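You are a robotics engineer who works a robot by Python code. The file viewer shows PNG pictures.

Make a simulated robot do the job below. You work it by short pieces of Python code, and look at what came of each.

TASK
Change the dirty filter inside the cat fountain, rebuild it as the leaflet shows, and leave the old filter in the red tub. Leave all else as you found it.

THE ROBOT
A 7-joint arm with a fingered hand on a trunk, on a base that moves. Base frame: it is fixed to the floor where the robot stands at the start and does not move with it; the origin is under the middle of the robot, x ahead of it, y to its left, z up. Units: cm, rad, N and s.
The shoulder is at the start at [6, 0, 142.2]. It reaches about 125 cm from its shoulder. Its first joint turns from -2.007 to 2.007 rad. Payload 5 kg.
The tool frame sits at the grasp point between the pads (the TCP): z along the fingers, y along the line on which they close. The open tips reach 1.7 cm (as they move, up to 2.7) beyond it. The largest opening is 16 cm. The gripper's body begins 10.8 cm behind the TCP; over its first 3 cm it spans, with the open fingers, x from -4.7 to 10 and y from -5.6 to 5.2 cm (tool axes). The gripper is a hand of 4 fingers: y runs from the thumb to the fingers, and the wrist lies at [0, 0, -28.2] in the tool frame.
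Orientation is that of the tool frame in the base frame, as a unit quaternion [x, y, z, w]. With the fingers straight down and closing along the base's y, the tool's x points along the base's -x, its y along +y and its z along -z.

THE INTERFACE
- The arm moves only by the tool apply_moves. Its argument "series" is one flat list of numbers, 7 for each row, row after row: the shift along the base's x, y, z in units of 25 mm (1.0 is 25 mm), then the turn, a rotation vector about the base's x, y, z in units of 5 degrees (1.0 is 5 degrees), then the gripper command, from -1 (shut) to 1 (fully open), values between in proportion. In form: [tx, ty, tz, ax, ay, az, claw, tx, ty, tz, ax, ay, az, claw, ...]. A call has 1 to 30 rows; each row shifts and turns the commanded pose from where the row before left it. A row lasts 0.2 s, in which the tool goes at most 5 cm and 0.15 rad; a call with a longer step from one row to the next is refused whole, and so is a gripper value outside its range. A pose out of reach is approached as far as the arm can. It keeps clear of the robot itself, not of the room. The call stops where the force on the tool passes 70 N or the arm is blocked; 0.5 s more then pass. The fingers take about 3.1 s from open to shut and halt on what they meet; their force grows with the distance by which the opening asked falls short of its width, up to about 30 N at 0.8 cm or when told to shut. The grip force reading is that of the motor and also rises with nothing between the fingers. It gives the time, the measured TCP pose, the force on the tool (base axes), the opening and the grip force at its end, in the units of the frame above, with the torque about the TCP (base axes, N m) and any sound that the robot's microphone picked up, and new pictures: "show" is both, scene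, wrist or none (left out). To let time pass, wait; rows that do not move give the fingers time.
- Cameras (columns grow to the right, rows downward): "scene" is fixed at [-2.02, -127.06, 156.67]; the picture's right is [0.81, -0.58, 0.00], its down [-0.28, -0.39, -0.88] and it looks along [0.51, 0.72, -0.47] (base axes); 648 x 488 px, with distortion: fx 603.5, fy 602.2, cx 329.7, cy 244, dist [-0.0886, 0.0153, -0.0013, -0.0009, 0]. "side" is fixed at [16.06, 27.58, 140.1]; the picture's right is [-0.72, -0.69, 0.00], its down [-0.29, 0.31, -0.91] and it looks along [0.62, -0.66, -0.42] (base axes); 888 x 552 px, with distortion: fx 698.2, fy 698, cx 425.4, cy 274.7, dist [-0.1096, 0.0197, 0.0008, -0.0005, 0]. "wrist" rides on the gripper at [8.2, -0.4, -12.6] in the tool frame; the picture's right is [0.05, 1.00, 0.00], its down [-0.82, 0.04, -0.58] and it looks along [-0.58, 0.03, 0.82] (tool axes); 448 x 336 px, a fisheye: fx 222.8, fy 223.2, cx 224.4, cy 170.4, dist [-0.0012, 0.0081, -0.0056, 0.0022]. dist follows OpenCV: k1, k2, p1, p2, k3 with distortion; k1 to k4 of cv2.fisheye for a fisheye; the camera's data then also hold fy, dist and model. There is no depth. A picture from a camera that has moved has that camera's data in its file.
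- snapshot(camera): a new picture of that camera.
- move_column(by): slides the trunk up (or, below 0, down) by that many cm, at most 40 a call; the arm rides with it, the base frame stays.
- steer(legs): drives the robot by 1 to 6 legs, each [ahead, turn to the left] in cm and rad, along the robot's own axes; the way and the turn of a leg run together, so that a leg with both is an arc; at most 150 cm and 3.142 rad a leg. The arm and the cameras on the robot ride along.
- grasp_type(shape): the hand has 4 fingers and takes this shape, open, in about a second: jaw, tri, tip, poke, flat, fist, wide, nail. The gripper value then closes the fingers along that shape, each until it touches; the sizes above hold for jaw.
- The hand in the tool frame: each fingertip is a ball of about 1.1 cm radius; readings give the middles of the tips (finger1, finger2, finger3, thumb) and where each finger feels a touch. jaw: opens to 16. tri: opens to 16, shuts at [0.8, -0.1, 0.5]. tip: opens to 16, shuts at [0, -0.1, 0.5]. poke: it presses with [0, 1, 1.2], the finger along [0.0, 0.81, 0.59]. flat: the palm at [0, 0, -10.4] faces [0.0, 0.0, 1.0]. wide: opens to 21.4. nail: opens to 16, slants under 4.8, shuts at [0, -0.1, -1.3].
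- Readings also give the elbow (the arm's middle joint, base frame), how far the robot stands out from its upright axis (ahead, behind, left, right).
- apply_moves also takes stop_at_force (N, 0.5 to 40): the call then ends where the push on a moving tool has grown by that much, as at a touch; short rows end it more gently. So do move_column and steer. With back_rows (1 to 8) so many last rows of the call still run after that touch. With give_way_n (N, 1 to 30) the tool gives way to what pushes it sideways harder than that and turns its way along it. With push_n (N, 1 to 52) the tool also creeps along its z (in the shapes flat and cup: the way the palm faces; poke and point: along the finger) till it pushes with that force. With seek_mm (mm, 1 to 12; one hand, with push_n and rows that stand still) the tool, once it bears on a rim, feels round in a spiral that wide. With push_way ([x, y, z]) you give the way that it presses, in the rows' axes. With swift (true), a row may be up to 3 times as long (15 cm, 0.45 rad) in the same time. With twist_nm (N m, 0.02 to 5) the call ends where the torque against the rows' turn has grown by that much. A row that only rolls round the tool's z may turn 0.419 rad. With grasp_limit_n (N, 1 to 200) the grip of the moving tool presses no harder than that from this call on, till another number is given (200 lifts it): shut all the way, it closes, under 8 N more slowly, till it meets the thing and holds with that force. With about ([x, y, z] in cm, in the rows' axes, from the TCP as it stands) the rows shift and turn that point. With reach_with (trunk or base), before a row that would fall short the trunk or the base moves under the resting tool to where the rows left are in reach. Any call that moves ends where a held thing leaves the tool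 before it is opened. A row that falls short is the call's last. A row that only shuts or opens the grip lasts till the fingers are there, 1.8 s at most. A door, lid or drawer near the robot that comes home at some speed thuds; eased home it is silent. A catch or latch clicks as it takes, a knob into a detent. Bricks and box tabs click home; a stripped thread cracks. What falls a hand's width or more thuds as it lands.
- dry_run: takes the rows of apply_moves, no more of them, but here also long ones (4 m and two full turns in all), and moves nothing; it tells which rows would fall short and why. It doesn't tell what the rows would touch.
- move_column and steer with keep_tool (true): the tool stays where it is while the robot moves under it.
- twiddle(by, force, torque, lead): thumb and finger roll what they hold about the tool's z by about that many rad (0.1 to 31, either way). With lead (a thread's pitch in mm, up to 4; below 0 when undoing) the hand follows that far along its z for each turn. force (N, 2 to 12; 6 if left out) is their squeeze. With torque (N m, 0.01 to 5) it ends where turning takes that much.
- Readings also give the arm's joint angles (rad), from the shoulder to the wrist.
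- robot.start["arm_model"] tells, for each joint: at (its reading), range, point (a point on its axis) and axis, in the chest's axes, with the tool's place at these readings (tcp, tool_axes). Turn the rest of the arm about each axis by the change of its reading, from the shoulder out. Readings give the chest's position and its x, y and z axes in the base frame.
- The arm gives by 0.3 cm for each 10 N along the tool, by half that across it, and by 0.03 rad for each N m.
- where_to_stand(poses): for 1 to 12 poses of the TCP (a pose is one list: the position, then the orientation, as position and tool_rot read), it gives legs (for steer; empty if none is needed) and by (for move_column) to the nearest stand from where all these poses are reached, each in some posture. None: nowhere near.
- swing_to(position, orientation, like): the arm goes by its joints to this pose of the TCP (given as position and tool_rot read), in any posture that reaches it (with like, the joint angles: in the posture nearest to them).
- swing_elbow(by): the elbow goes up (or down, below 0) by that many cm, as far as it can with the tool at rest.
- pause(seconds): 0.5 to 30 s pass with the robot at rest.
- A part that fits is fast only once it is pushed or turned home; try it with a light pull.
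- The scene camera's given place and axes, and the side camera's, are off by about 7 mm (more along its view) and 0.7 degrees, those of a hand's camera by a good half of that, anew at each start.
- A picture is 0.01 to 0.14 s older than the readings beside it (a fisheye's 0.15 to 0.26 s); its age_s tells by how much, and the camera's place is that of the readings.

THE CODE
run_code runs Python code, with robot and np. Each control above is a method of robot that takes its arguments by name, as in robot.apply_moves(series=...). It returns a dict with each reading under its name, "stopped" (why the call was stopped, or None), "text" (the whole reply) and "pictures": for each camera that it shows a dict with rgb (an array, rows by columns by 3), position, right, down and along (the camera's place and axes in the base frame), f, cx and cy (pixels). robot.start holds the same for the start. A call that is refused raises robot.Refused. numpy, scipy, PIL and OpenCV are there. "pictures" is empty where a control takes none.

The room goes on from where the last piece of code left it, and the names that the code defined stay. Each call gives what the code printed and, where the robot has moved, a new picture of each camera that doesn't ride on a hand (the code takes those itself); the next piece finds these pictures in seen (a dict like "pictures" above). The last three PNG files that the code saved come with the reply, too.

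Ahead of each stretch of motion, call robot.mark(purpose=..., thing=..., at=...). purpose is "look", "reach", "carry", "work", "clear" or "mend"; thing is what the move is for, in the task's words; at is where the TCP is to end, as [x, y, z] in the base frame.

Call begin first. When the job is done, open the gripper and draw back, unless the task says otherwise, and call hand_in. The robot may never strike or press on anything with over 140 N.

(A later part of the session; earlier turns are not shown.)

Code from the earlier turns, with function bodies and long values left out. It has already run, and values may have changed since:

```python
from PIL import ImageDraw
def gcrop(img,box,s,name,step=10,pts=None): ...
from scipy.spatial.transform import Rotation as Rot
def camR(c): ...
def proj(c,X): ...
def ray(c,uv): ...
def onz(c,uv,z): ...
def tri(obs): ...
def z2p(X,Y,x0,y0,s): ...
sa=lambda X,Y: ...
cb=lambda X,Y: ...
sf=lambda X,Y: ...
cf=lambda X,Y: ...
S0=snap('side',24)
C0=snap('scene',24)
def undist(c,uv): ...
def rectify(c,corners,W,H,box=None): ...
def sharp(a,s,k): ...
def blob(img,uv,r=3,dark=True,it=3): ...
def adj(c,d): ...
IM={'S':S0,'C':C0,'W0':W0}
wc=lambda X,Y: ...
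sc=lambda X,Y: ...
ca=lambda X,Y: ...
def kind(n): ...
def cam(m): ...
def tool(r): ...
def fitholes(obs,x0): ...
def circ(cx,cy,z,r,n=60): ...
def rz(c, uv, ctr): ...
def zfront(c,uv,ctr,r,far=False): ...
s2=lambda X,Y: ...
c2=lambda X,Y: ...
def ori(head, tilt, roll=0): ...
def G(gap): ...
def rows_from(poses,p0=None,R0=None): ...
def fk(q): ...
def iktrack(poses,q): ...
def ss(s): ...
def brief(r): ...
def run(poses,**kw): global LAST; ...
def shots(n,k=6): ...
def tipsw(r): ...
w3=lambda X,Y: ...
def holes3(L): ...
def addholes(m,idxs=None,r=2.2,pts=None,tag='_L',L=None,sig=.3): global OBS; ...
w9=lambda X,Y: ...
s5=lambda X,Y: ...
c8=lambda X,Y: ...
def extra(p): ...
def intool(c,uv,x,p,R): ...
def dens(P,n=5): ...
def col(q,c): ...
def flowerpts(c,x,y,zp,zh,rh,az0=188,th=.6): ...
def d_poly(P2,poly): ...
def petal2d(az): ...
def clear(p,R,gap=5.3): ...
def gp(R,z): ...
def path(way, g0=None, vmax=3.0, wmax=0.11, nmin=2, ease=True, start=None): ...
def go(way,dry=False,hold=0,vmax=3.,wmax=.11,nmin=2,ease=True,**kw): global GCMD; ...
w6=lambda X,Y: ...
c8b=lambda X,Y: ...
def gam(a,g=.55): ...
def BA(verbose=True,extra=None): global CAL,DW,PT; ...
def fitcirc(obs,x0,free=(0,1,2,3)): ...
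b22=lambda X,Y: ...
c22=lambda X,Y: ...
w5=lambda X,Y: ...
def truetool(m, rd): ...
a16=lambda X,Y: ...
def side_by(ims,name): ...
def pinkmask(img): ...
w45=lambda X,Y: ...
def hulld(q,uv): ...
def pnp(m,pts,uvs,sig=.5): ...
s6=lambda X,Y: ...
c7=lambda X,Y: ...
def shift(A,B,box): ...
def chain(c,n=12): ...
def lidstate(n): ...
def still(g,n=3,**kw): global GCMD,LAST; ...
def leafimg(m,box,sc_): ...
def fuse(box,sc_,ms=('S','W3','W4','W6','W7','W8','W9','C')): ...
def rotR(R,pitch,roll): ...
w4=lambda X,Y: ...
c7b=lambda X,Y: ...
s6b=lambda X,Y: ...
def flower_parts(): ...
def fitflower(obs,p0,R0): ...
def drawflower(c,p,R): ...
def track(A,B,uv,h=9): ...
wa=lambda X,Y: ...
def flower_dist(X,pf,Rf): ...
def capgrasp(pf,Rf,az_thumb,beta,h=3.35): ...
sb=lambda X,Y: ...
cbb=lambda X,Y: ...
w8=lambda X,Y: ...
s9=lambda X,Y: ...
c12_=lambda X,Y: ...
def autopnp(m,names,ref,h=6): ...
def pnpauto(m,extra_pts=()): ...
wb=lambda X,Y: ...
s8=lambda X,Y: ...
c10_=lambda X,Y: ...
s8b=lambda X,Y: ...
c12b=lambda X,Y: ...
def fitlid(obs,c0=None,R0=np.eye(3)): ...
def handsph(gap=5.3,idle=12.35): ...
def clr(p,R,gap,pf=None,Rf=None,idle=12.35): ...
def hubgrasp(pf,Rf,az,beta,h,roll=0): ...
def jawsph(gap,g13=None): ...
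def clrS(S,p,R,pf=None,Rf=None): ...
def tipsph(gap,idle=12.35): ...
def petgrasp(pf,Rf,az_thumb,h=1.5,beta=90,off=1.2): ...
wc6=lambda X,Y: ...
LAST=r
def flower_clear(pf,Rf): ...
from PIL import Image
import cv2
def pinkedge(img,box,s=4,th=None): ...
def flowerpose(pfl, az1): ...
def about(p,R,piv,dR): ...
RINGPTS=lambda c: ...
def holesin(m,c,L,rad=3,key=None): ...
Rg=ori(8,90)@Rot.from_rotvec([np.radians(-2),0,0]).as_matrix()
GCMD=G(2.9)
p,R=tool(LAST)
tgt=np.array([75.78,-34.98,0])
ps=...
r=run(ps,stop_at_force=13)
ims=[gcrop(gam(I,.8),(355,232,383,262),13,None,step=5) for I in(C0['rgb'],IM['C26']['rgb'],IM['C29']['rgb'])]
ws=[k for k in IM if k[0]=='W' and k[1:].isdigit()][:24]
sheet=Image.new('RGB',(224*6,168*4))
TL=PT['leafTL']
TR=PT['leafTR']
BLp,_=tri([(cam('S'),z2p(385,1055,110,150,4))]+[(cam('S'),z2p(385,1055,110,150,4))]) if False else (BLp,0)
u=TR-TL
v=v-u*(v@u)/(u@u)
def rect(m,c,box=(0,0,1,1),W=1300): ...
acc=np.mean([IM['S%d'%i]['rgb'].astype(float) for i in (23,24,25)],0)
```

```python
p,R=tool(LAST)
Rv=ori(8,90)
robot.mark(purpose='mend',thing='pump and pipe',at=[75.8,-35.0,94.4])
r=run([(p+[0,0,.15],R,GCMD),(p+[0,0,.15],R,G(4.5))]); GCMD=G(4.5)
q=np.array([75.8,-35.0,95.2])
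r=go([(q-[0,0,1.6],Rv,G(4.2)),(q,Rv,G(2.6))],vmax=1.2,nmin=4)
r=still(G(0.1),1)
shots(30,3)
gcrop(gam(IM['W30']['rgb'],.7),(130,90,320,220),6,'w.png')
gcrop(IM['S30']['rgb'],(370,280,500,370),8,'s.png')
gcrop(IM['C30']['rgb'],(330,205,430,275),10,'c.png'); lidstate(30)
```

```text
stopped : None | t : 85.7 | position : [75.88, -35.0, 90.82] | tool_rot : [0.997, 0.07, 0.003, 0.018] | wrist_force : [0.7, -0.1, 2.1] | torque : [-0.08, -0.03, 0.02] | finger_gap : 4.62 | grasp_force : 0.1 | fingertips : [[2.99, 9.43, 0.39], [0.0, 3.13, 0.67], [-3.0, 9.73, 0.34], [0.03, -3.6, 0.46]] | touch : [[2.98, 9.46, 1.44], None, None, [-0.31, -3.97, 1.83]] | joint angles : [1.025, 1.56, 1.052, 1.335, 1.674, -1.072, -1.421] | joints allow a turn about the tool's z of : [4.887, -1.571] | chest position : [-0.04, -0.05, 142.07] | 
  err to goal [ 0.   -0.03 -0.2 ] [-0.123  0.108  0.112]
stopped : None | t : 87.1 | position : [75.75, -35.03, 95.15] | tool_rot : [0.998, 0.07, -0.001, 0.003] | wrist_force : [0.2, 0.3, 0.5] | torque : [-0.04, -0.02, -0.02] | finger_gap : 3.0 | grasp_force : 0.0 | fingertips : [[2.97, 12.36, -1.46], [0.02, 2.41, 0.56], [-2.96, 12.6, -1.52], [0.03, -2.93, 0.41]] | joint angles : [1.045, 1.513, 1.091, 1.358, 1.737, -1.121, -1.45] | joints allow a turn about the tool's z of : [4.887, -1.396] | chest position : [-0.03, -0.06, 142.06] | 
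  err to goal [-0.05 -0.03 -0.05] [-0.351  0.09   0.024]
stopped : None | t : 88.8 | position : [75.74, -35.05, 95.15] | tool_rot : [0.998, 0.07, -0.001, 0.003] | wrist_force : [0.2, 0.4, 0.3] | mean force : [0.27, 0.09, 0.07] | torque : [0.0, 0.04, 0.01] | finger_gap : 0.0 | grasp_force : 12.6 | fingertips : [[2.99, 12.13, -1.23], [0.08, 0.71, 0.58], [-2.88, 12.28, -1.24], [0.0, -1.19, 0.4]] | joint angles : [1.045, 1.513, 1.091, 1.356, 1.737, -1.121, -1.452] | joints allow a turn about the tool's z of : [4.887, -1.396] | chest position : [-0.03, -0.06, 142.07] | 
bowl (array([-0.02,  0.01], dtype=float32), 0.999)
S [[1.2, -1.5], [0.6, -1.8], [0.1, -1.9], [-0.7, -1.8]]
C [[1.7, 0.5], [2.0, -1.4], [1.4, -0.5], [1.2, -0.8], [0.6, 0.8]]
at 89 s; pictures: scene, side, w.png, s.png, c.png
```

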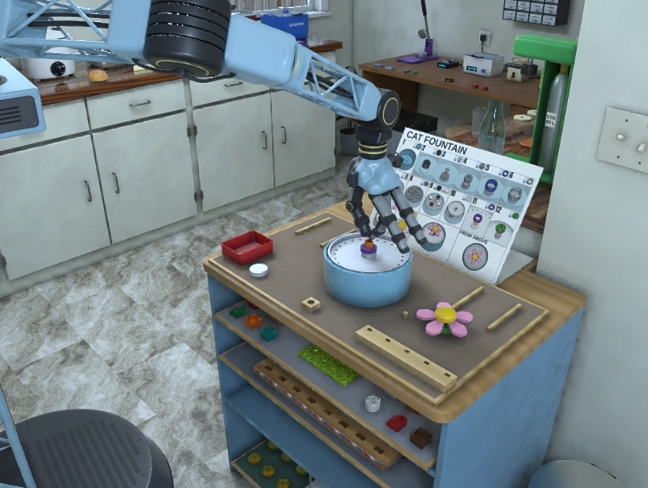

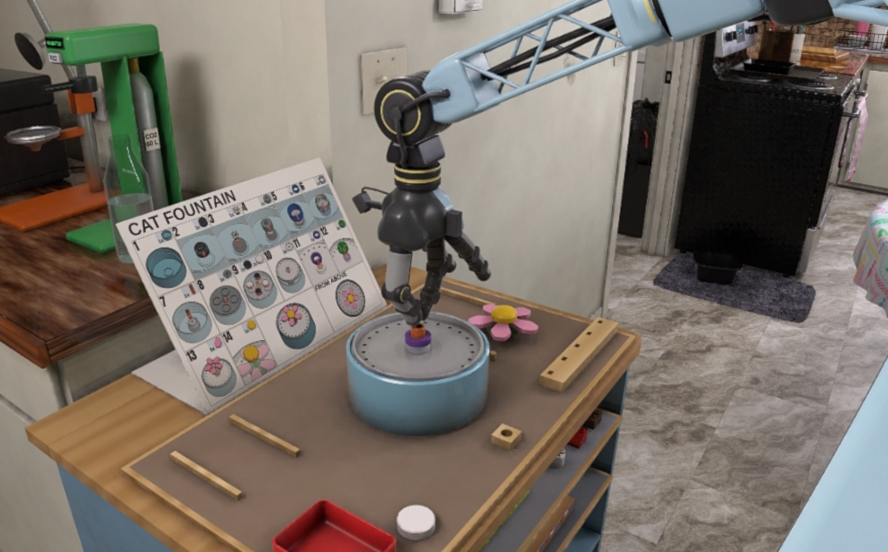

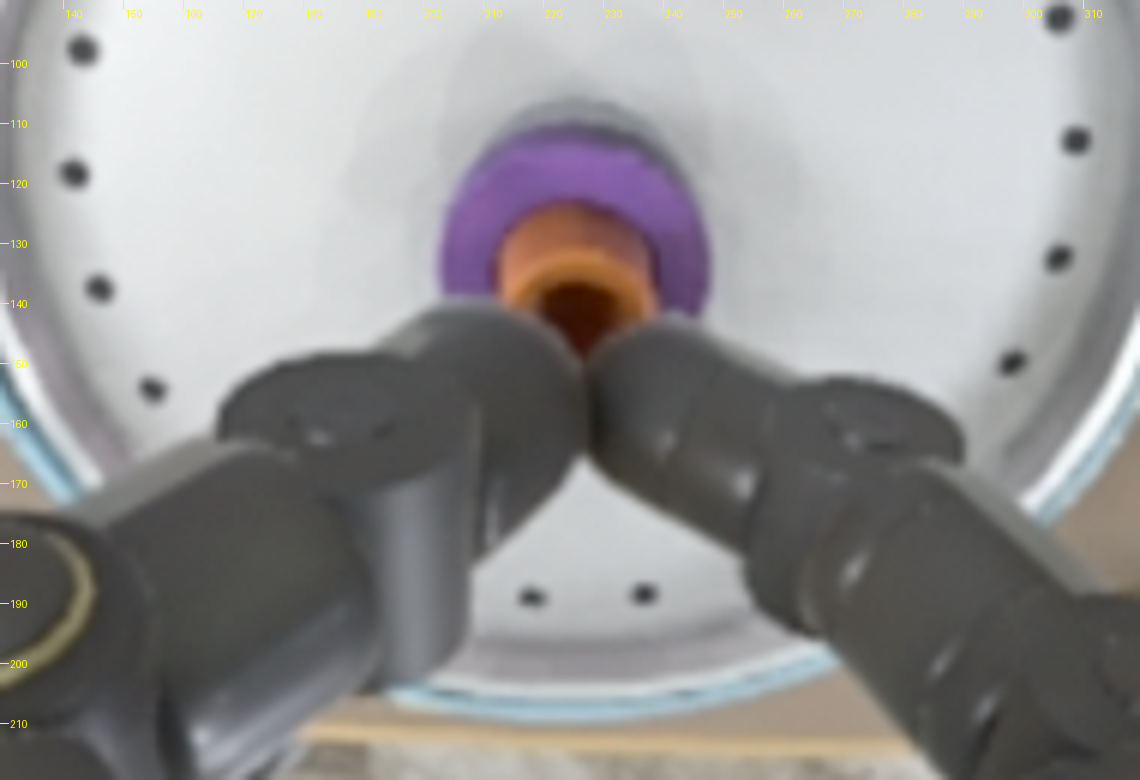

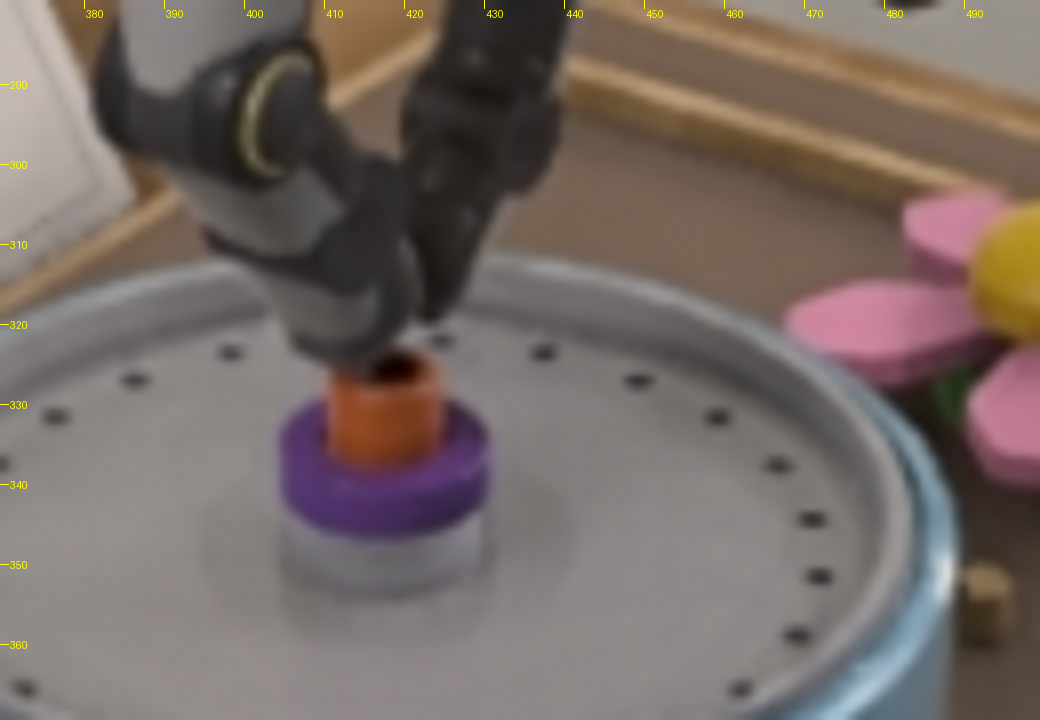

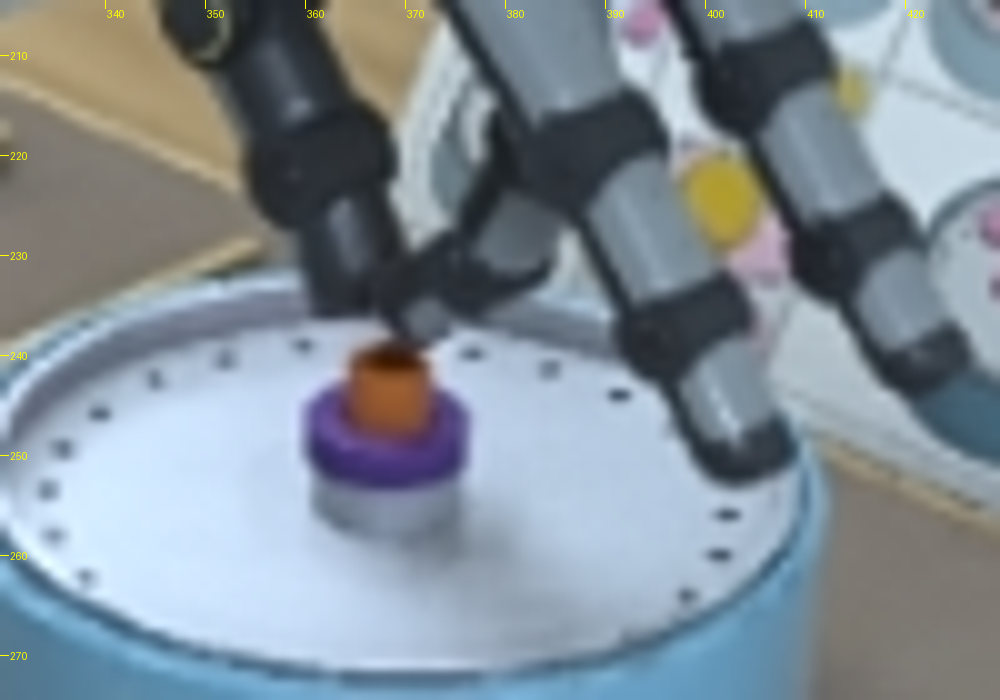

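```python
bore=[z2p(X,Y,130,90,6) for X,Y in[(537,312),(550,290),(580,281),(610,292),(622,315)]]
b,e=fitcirc([(cam('W30'),bore)],[75.75,-34.8,92.6,.6],(0,1)); print(b,e)
p,R=tool(LAST)
q=np.r_[b[:2],0]+R@np.array([0,.17,0]); q[2]=0; print(q)
r=run([(q+[0,0,z],R,GCMD) for z in(94.8,94.55,94.35,94.2,94.05,93.9,93.75,93.6,93.45,93.3)],stop_at_force=15)
shots(31,3)
gcrop(gam(IM['W31']['rgb'],.7),(130,90,320,220),6,'w.png')
gcrop(IM['S31']['rgb'],(370,280,500,370),8,'s.png')
gcrop(IM['C31']['rgb'],(330,205,430,275),10,'c.png'); lidstate(31)
```

```text
[ 75.665 -35.008  92.6     0.6  ] [ 0.5 -0.1 -0.2 -0.   0.4]
[ 75.688 -35.176   0.   ]
stopped : stopped in row 10: the force on the tool changed by as much as was asked; the commanded pose now lies on the row's line, as far along as the tool got | t : 91.2 | position : [75.78, -35.29, 94.4] | tool_rot : [0.997, 0.071, -0.001, 0.003] | wrist_force : [-0.1, -1.7, 3.5] | torque : [-0.05, 0.02, -0.01] | finger_gap : 0.0 | grasp_force : 11.2 | fingertips : [[2.97, 11.22, -0.42], [0.02, 0.59, 0.64], [-3.05, 10.32, 0.04], [0.0, -1.19, 0.4]] | joint angles : [1.042, 1.524, 1.084, 1.346, 1.733, -1.114, -1.456] | joints allow a turn about the tool's z of : [4.887, -1.396] | chest position : [-0.06, -0.04, 142.05] | stopped in row 10 : the force on the tool changed by as much as was asked; the commanded pose now lies on the row's line, as far along as the tool got | 
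  err to goal [ 0.092 -0.114  1.1  ] [-0.     0.     0.122]
bowl (array([-0.01,  0.02], dtype=float32), 0.999)
S [[1.0, -1.4], [0.4, -1.7], [-0.0, -1.8], [-0.6, -1.4]]
C [[-0.8, 0.7], [-2.2, -1.5], [-0.0, 3.8], [-2.1, 1.3], [-2.2, -2.2]]
at 91 s; pictures: scene, side, w.png, s.png, c.png
```

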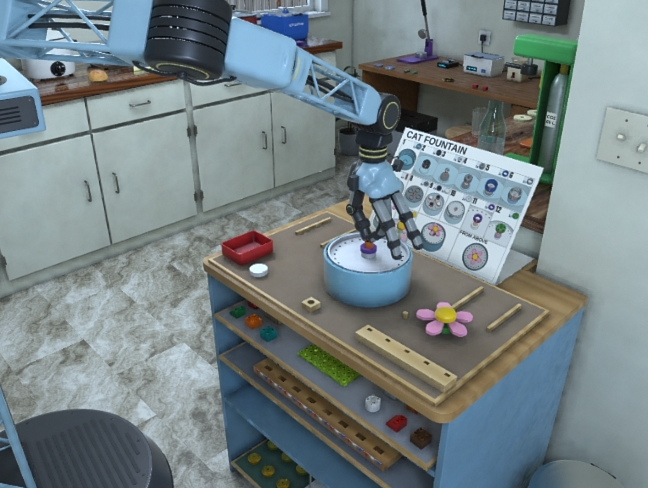

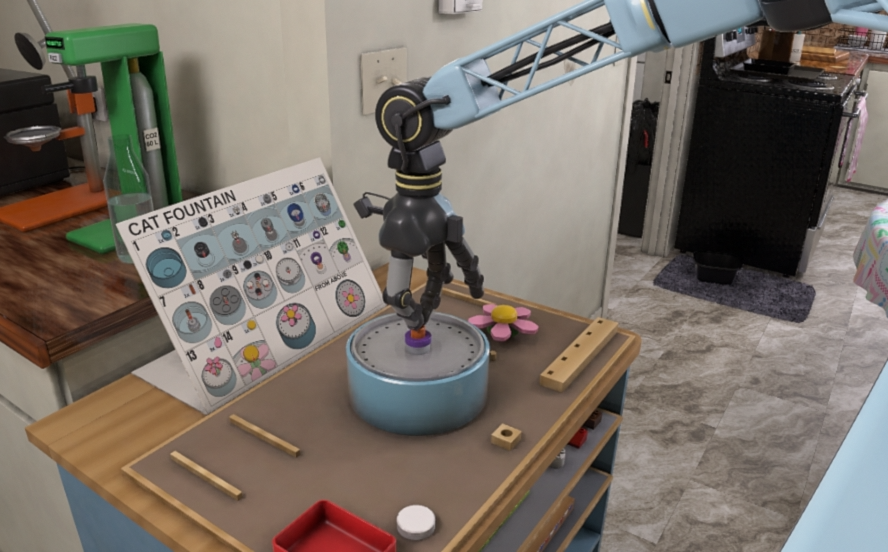

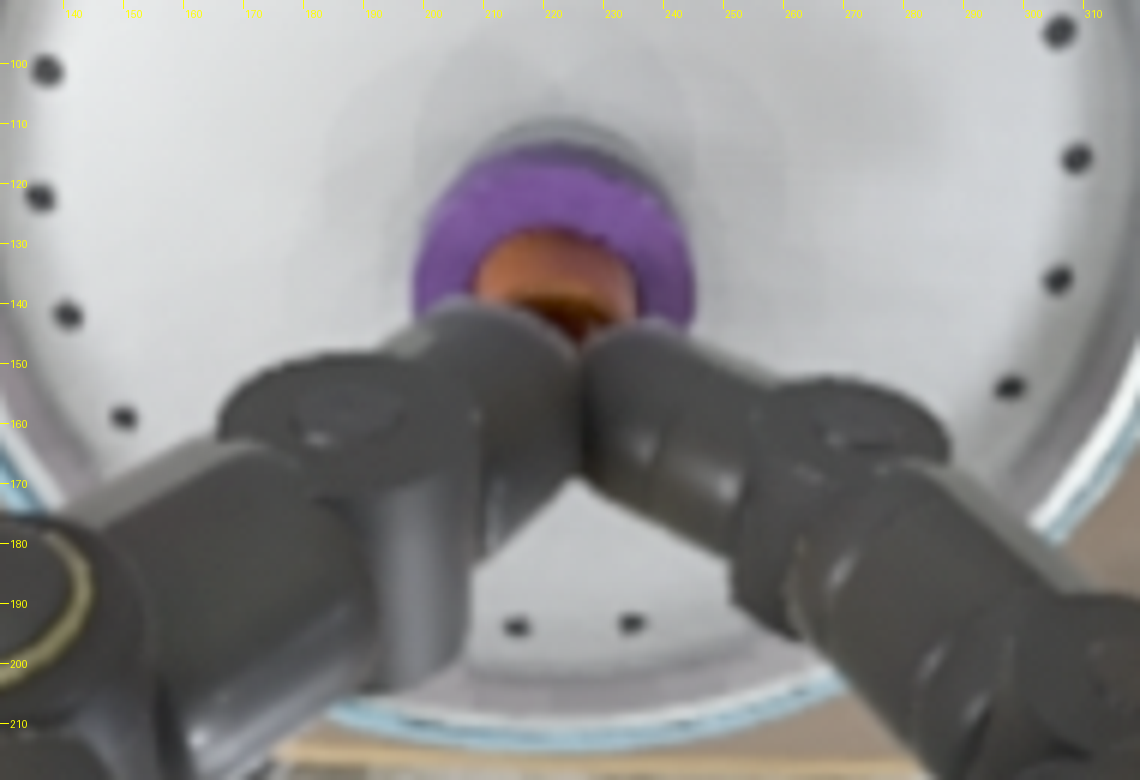

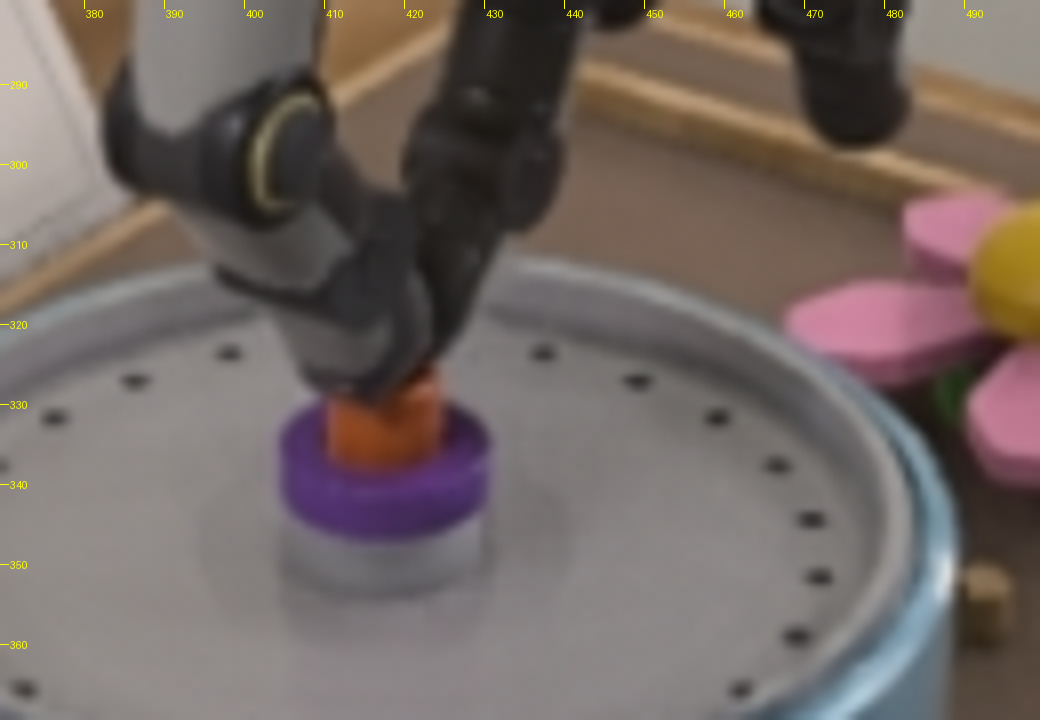

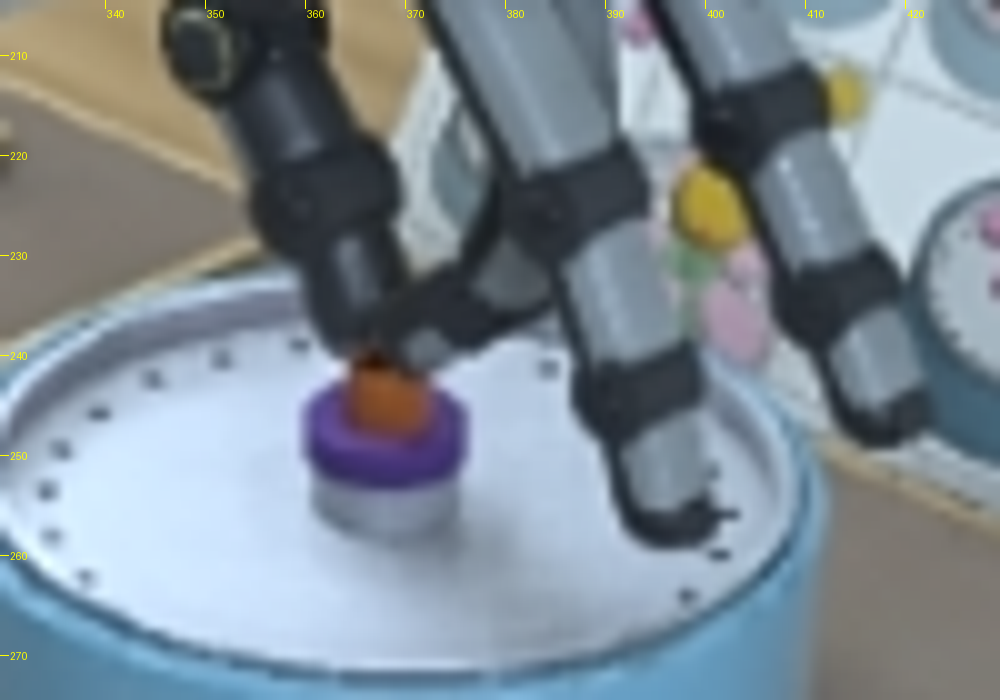

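```python
p,R=tool(LAST)
RINGr=np.array([75.69,-35.0,90.66]); pg=RINGr-Rg@np.array([0,-.12,.5]); print(pg)
robot.mark(purpose='reach',thing='purple ring',at=[float(v) for v in pg])
r=run([(p+[0,0,.5],R,GCMD),(p+[0,0,.5],R,G(4.8))]); GCMD=G(4.8)
r=go([(pg+[0,0,1.5],Rg,G(4.8)),(pg+[0,0,.05],Rg,G(4.8))],vmax=1.,nmin=4,hold=1)
r=run([(pg,Rg,G(4.3)),(pg,Rg,G(2.9))],grasp_limit_n=12); GCMD=G(2.9)
p,R=tool(LAST)
robot.mark(purpose='work',thing='purple ring',at=[float(p[0]),float(p[1]),float(p[2]+3.5)])
r=run([(p+[0,0,dz],R,GCMD) for dz in(.15,.3,.45,.6,.6,.6)],stop_at_force=12)
shots(32,3)
gcrop(gam(IM['W32']['rgb'],.7),(130,90,320,220),6,'w.png')
gcrop(IM['S32']['rgb'],(370,290,500,380),8,'s.png')
gcrop(IM['C32']['rgb'],(330,215,430,285),10,'c.png'); lidstate(32)
```

```text
[ 75.704 -35.101  91.164]
stopped : None | t : 92.5 | position : [75.69, -35.17, 94.74] | tool_rot : [0.998, 0.07, -0.002, 0.004] | wrist_force : [0.2, 0.1, -0.7] | torque : [0.0, 0.02, -0.01] | finger_gap : 4.69 | grasp_force : 0.0 | fingertips : [[2.95, 12.47, -1.56], [-0.04, 3.41, 0.62], [-3.04, 12.41, -1.52], [0.05, -3.59, 0.35]] | joint angles : [1.045, 1.518, 1.086, 1.351, 1.737, -1.115, -1.456] | joints allow a turn about the tool's z of : [4.887, -1.396] | chest position : [-0.03, -0.06, 142.07] | 
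  err to goal [-0.09  0.12 -0.16] [-0.122  0.106 -0.123]
stopped : None | t : 93.9 | position : [75.8, -35.24, 91.22] | tool_rot : [0.997, 0.07, 0.004, 0.016] | wrist_force : [0.1, 0.8, -0.6] | torque : [0.01, -0.01, 0.0] | finger_gap : 4.73 | grasp_force : 0.1 | fingertips : [[2.95, 12.47, -1.56], [-0.04, 3.41, 0.62], [-3.04, 12.41, -1.52], [0.05, -3.59, 0.35]] | joint angles : [1.026, 1.552, 1.049, 1.335, 1.689, -1.07, -1.428] | joints allow a turn about the tool's z of : [4.538, -1.571] | chest position : [-0.04, -0.07, 142.07] | 
  err to goal [ 0.096 -0.139  0.006] [ 0.183 -0.306  0.038]
stopped : None | t : 95.6 | position : [75.62, -34.97, 91.14] | tool_rot : [0.997, 0.069, -0.003, 0.016] | wrist_force : [-0.1, -0.9, -0.3] | torque : [-0.01, 0.01, 0.0] | finger_gap : 3.38 | grasp_force : 11.8 | fingertips : [[2.99, 10.93, -0.29], [0.08, 2.6, 0.6], [-3.03, 11.08, -0.38], [0.01, -2.91, 0.46]] | touch : [None, [0.1, 1.93, 0.61], None, [0.0, -1.9, 0.45]] | joint angles : [1.019, 1.552, 1.047, 1.332, 1.695, -1.08, -1.428] | joints allow a turn about the tool's z of : [4.538, -1.571] | chest position : [-0.02, -0.05, 142.07] | 
  err to goal [-0.084  0.131 -0.024] [ 0.127  0.492 -0.09 ]
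stopped : None | t : 96.9 | position : [75.68, -35.03, 91.55] | tool_rot : [0.997, 0.069, -0.003, 0.016] | wrist_force : [-0.8, 0.4, -2.5] | mean force : [0.43, -0.06, -2.88] | torque : [-0.02, 0.01, -0.01] | finger_gap : 3.29 | grasp_force : 11.6 | fingertips : [[2.96, 9.54, 0.49], [0.08, 2.6, 0.6], [-3.07, 9.52, 0.49], [0.01, -2.91, 0.46]] | touch : [None, [0.04, 1.87, 0.55], None, [-0.13, -1.87, 0.36]] | joint angles : [1.021, 1.545, 1.049, 1.337, 1.698, -1.084, -1.426] | joints allow a turn about the tool's z of : [4.538, -1.571] | chest position : [0.0, -0.07, 142.06] | 
  err to goal [ 0.06 -0.06 -0.19] [0. 0. 0.]
bowl (array([-0.01,  0.01], dtype=float32), 0.999)
S [[1.2, -1.6], [0.6, -1.8], [-0.0, -2.0], [-0.6, -1.9]]
C [[1.0, -3.3], [1.1, 0.6], [1.0, 0.7], [1.2, 0.9], [0.5, 0.7]]
at 97 s; pictures: scene, side, w.png, s.png, c.png
```

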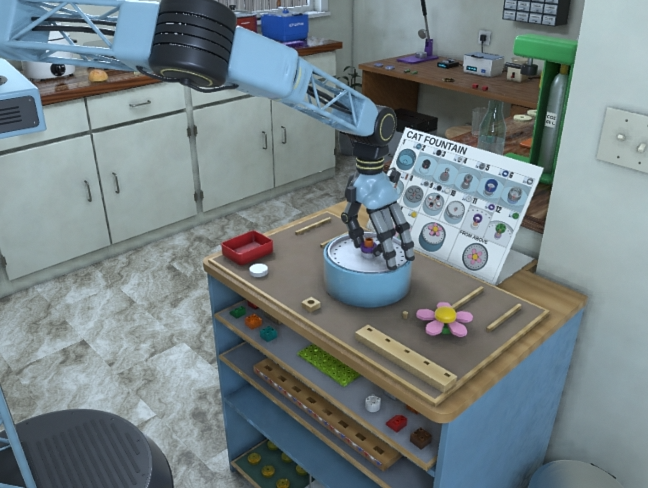

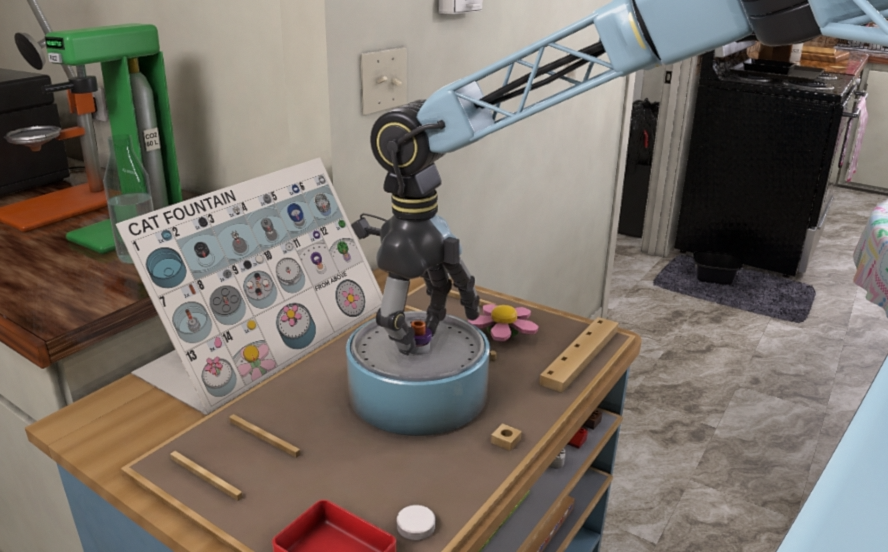

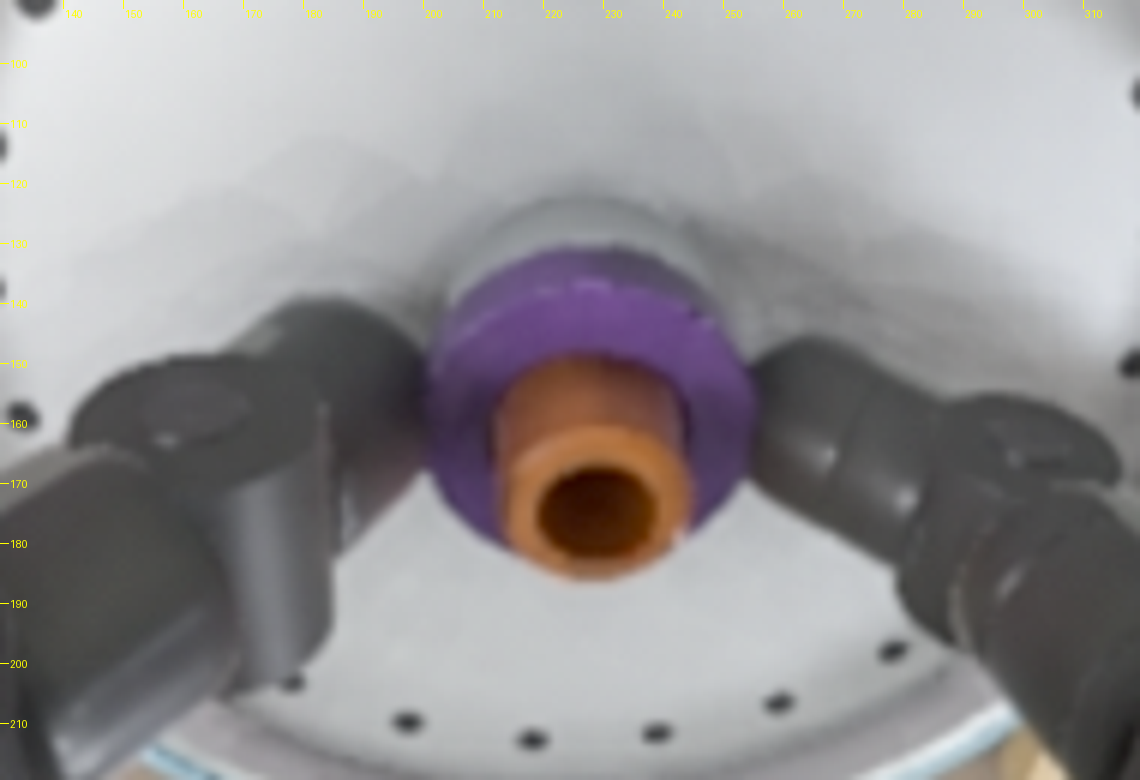

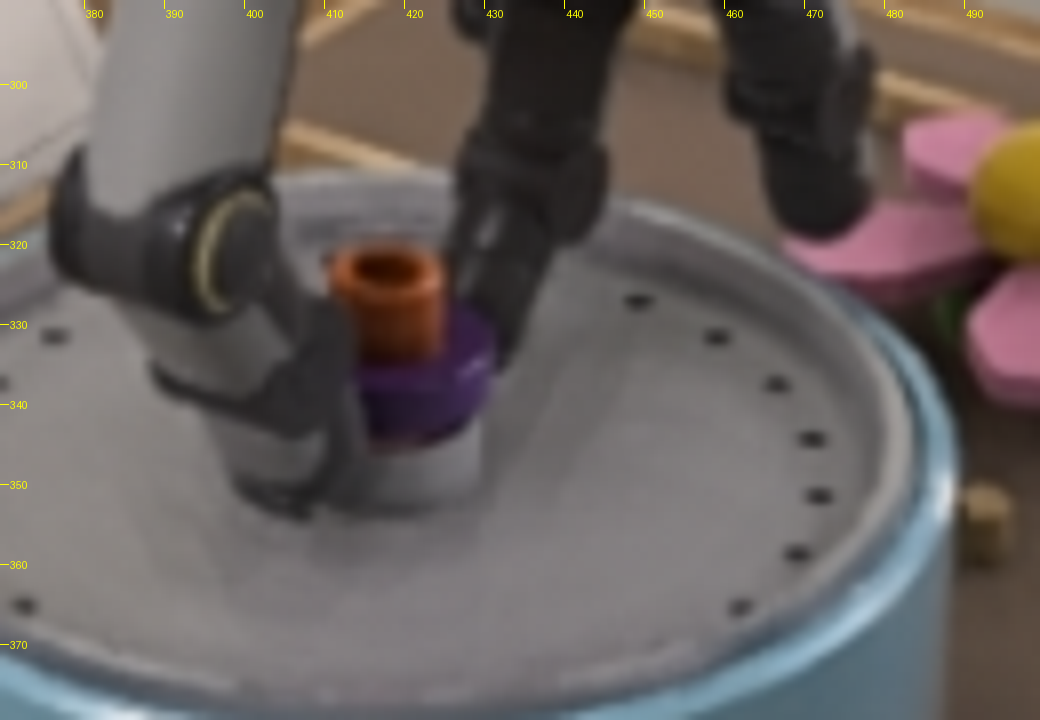

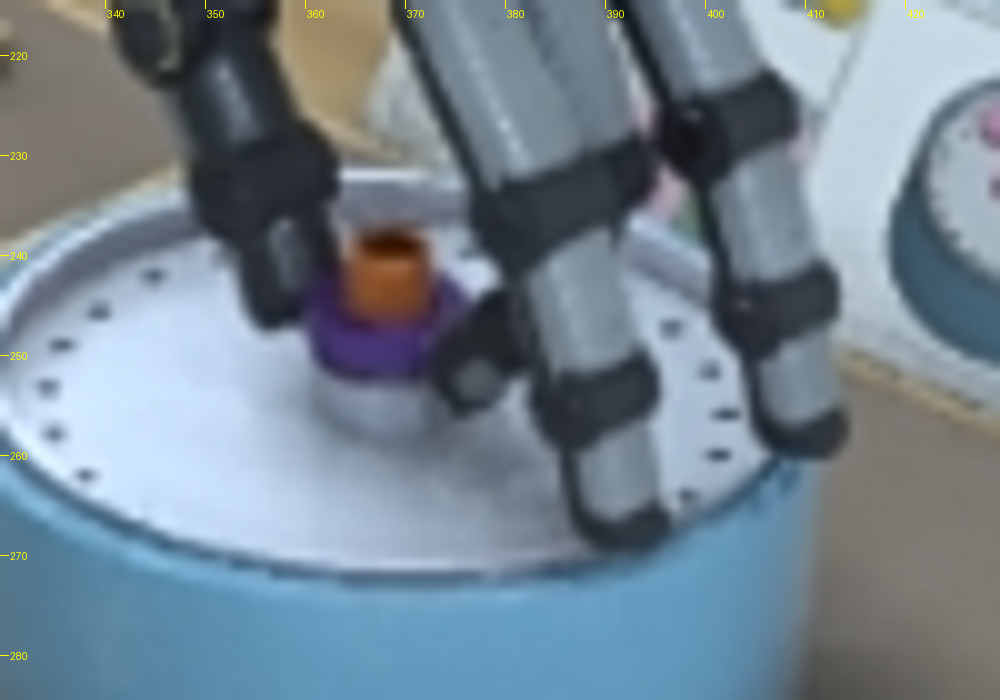

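```python
p,R=tool(LAST); P32,R32=p.copy(),R.copy()
piv=np.array([75.72,-35.0,86.8]); ax=R[:,0]*np.array([1,1,0]); ax/=np.linalg.norm(ax)
robot.mark(purpose='work',thing='purple ring',at=[float(p[0]),float(p[1]),float(p[2]+3.2)])
ps=[]
for a in(1,2,3,4,5,5,5):
    q,Q=about(p,R,piv,Rot.from_rotvec(-ax*np.radians(a)).as_matrix()); ps.append((q+[0,0,.03*a],Q,G(2.7)))
GCMD=G(2.7)
r=run(ps,twist_nm=.2,grasp_limit_n=18)
shots(33,3)
gcrop(gam(IM['W33']['rgb'],.7),(130,90,320,220),6,'w.png')
gcrop(IM['S33']['rgb'],(340,290,500,390),7,'s.png')
gcrop(IM['C33']['rgb'],(320,215,430,285),10,'c.png'); lidstate(33)
```

```text
stopped : None | t : 98.8 | position : [75.56, -34.46, 91.69] | tool_rot : [0.996, 0.068, 0.003, 0.057] | wrist_force : [0.0, 0.1, -2.7] | mean force : [-0.01, 0.8, -3.27] | torque : [0.07, -0.02, 0.01] | finger_gap : 3.26 | grasp_force : 18.0 | fingertips : [[2.96, 9.54, 0.49], [0.08, 2.6, 0.6], [-3.07, 9.52, 0.49], [-0.02, -2.79, 0.45]] | touch : [None, [0.07, 1.85, 0.64], None, [-0.03, -1.95, 0.43]] | joint angles : [1.0, 1.51, 1.007, 1.396, 1.618, -1.061, -1.312] | joints allow a turn about the tool's z of : [4.363, -1.571] | chest position : [-0.01, -0.07, 142.07] | 
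  err to goal [-0.063  0.16   0.006] [ 0.31  -0.327 -0.065]
bowl (array([-0.02,  0.01], dtype=float32), 0.999)
S [[-0.5, -1.6], [-0.7, -1.6], [-1.1, -1.1], [-1.5, -0.9]]
C [[0.8, 3.1], [0.1, -1.1], [0.0, -1.9], [0.4, -2.0], [-0.2, -1.6]]
at 99 s; pictures: scene, side, w.png, s.png, c.png
```

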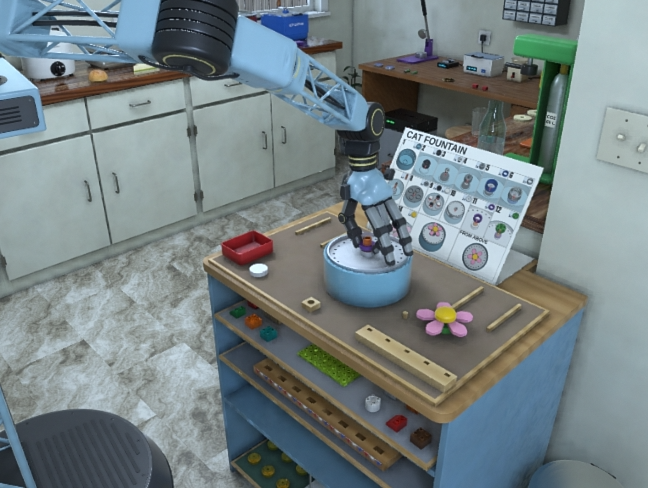

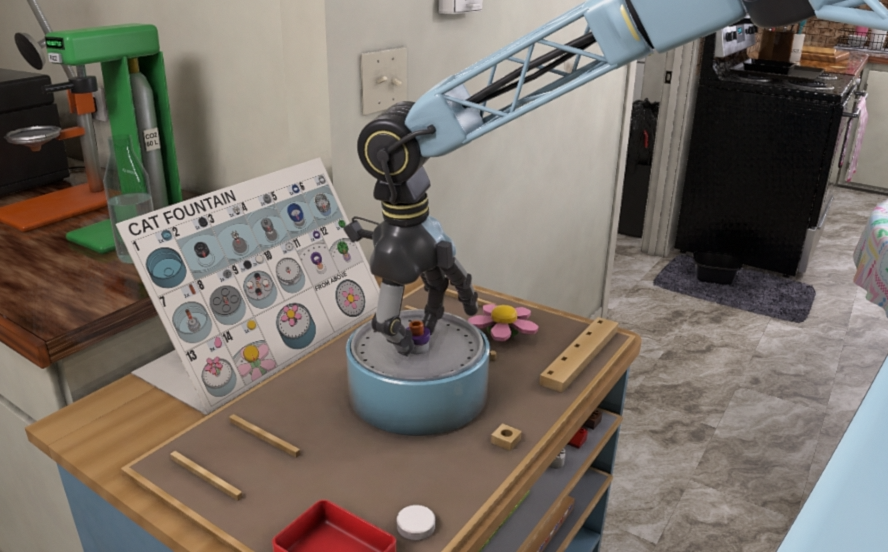

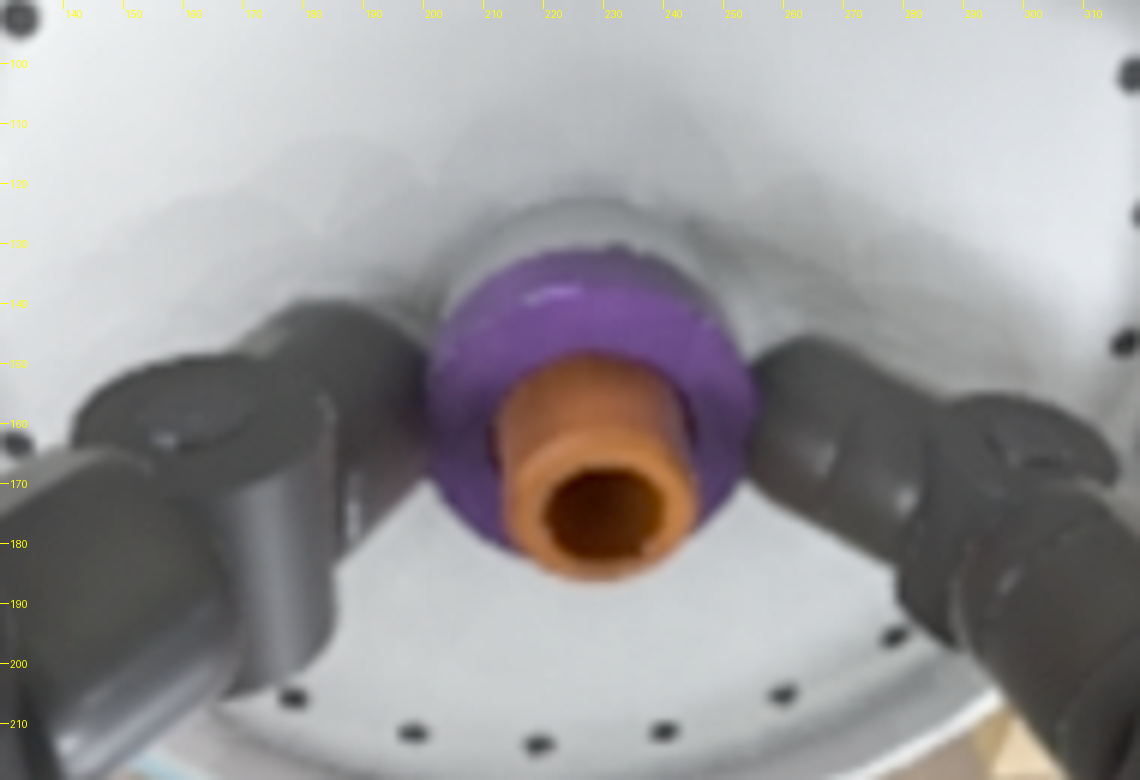

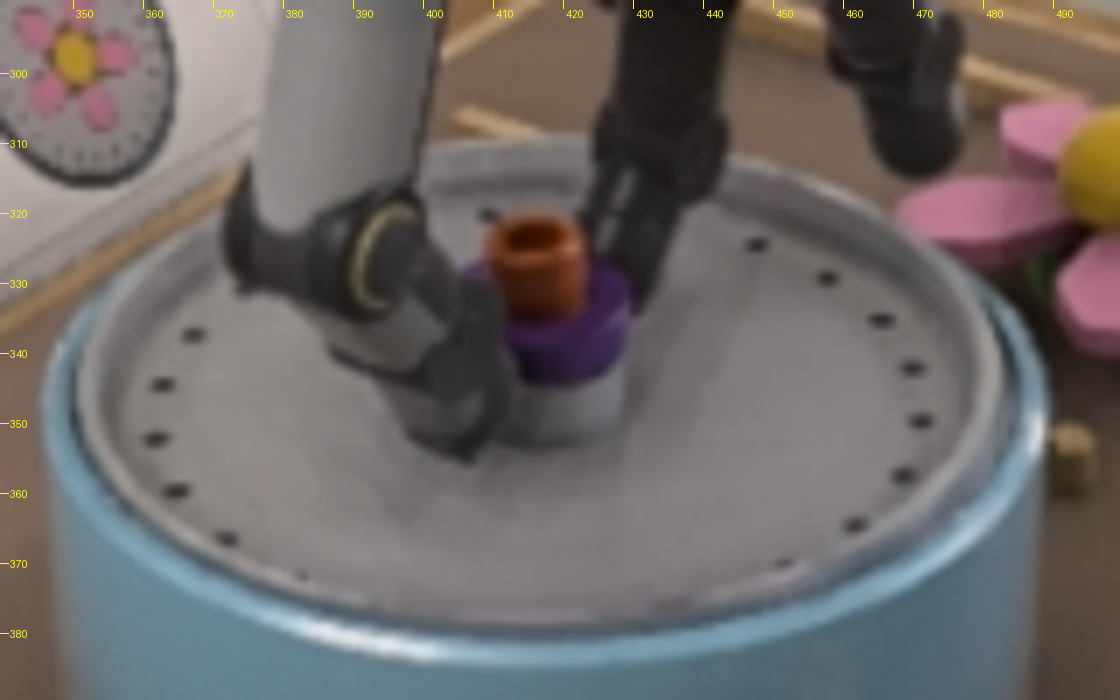

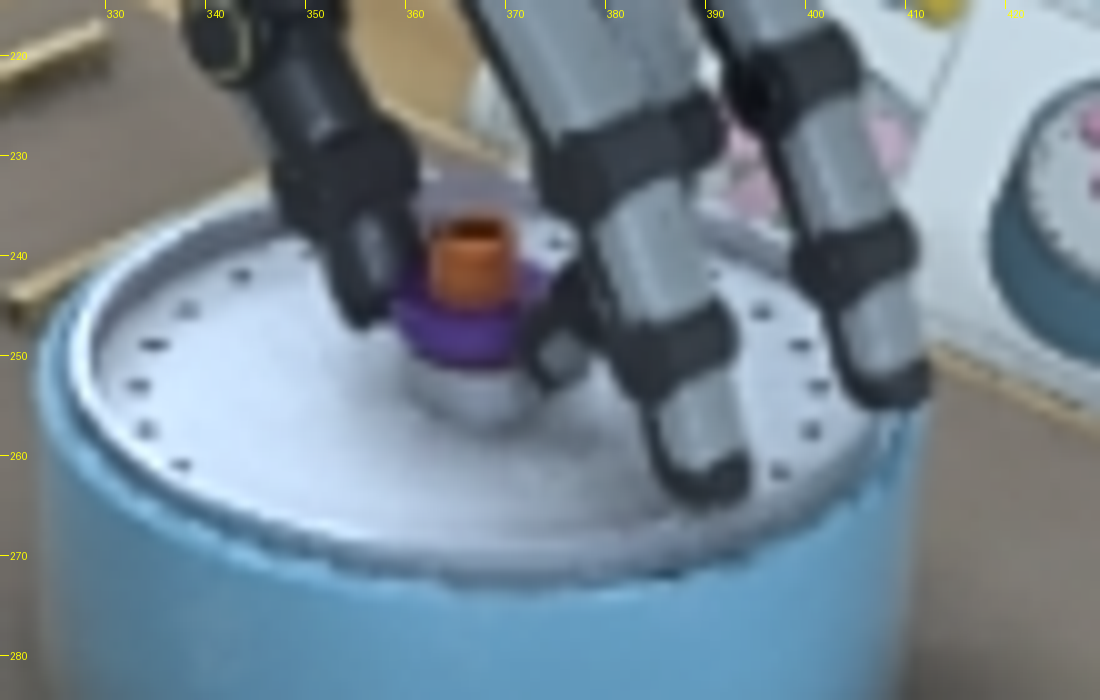

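```python
p,R=tool(LAST)
piv=np.array([75.68,-34.9,86.5]); ps=[]
for a in(1,2,3,4,4,4):
    q,Q=about(p,R,piv,Rot.from_rotvec(-ax*np.radians(a)).as_matrix()); ps.append((q+[0,0,.05*a],Q,GCMD))
r=run(ps,twist_nm=.2)
shots(34,3)
gcrop(gam(IM['W34']['rgb'],.7),(130,90,320,220),6,'w.png')
gcrop(IM['S34']['rgb'],(340,290,500,390),7,'s.png')
gcrop(IM['C34']['rgb'],(320,215,430,285),10,'c.png'); lidstate(34)
```

```text
stopped : None | t : 100.1 | position : [75.47, -34.21, 91.92] | tool_rot : [0.994, 0.067, 0.005, 0.091] | wrist_force : [0.2, -2.1, -3.0] | mean force : [-0.16, -2.67, -3.03] | torque : [0.04, 0.03, 0.0] | finger_gap : 3.32 | grasp_force : 17.6 | fingertips : [[2.96, 9.54, 0.49], [-0.01, 2.73, 0.7], [-3.07, 9.52, 0.49], [-0.02, -2.83, 0.35]] | touch : [None, [0.1, 1.93, 0.65], None, [-0.04, -1.76, 0.44]] | joint angles : [0.977, 1.485, 0.976, 1.436, 1.555, -1.052, -1.223] | joints allow a turn about the tool's z of : [4.189, -1.745] | chest position : [-0.01, -0.09, 142.06] | 
  err to goal [-0.04  -0.107  0.074] [ 0.085  0.047 -0.098]
bowl (array([-0.04,  0.02], dtype=float32), 0.999)
S [[-0.6, -2.7], [-0.8, -2.5], [-1.1, -1.9], [-1.7, -1.1]]
C [[-1.1, -0.7], [-0.0, -2.6], [1.5, 0.9], [-0.8, 1.0], [0.7, 2.7]]
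at 100 s; pictures: scene, side, w.png, s.png, c.png
```

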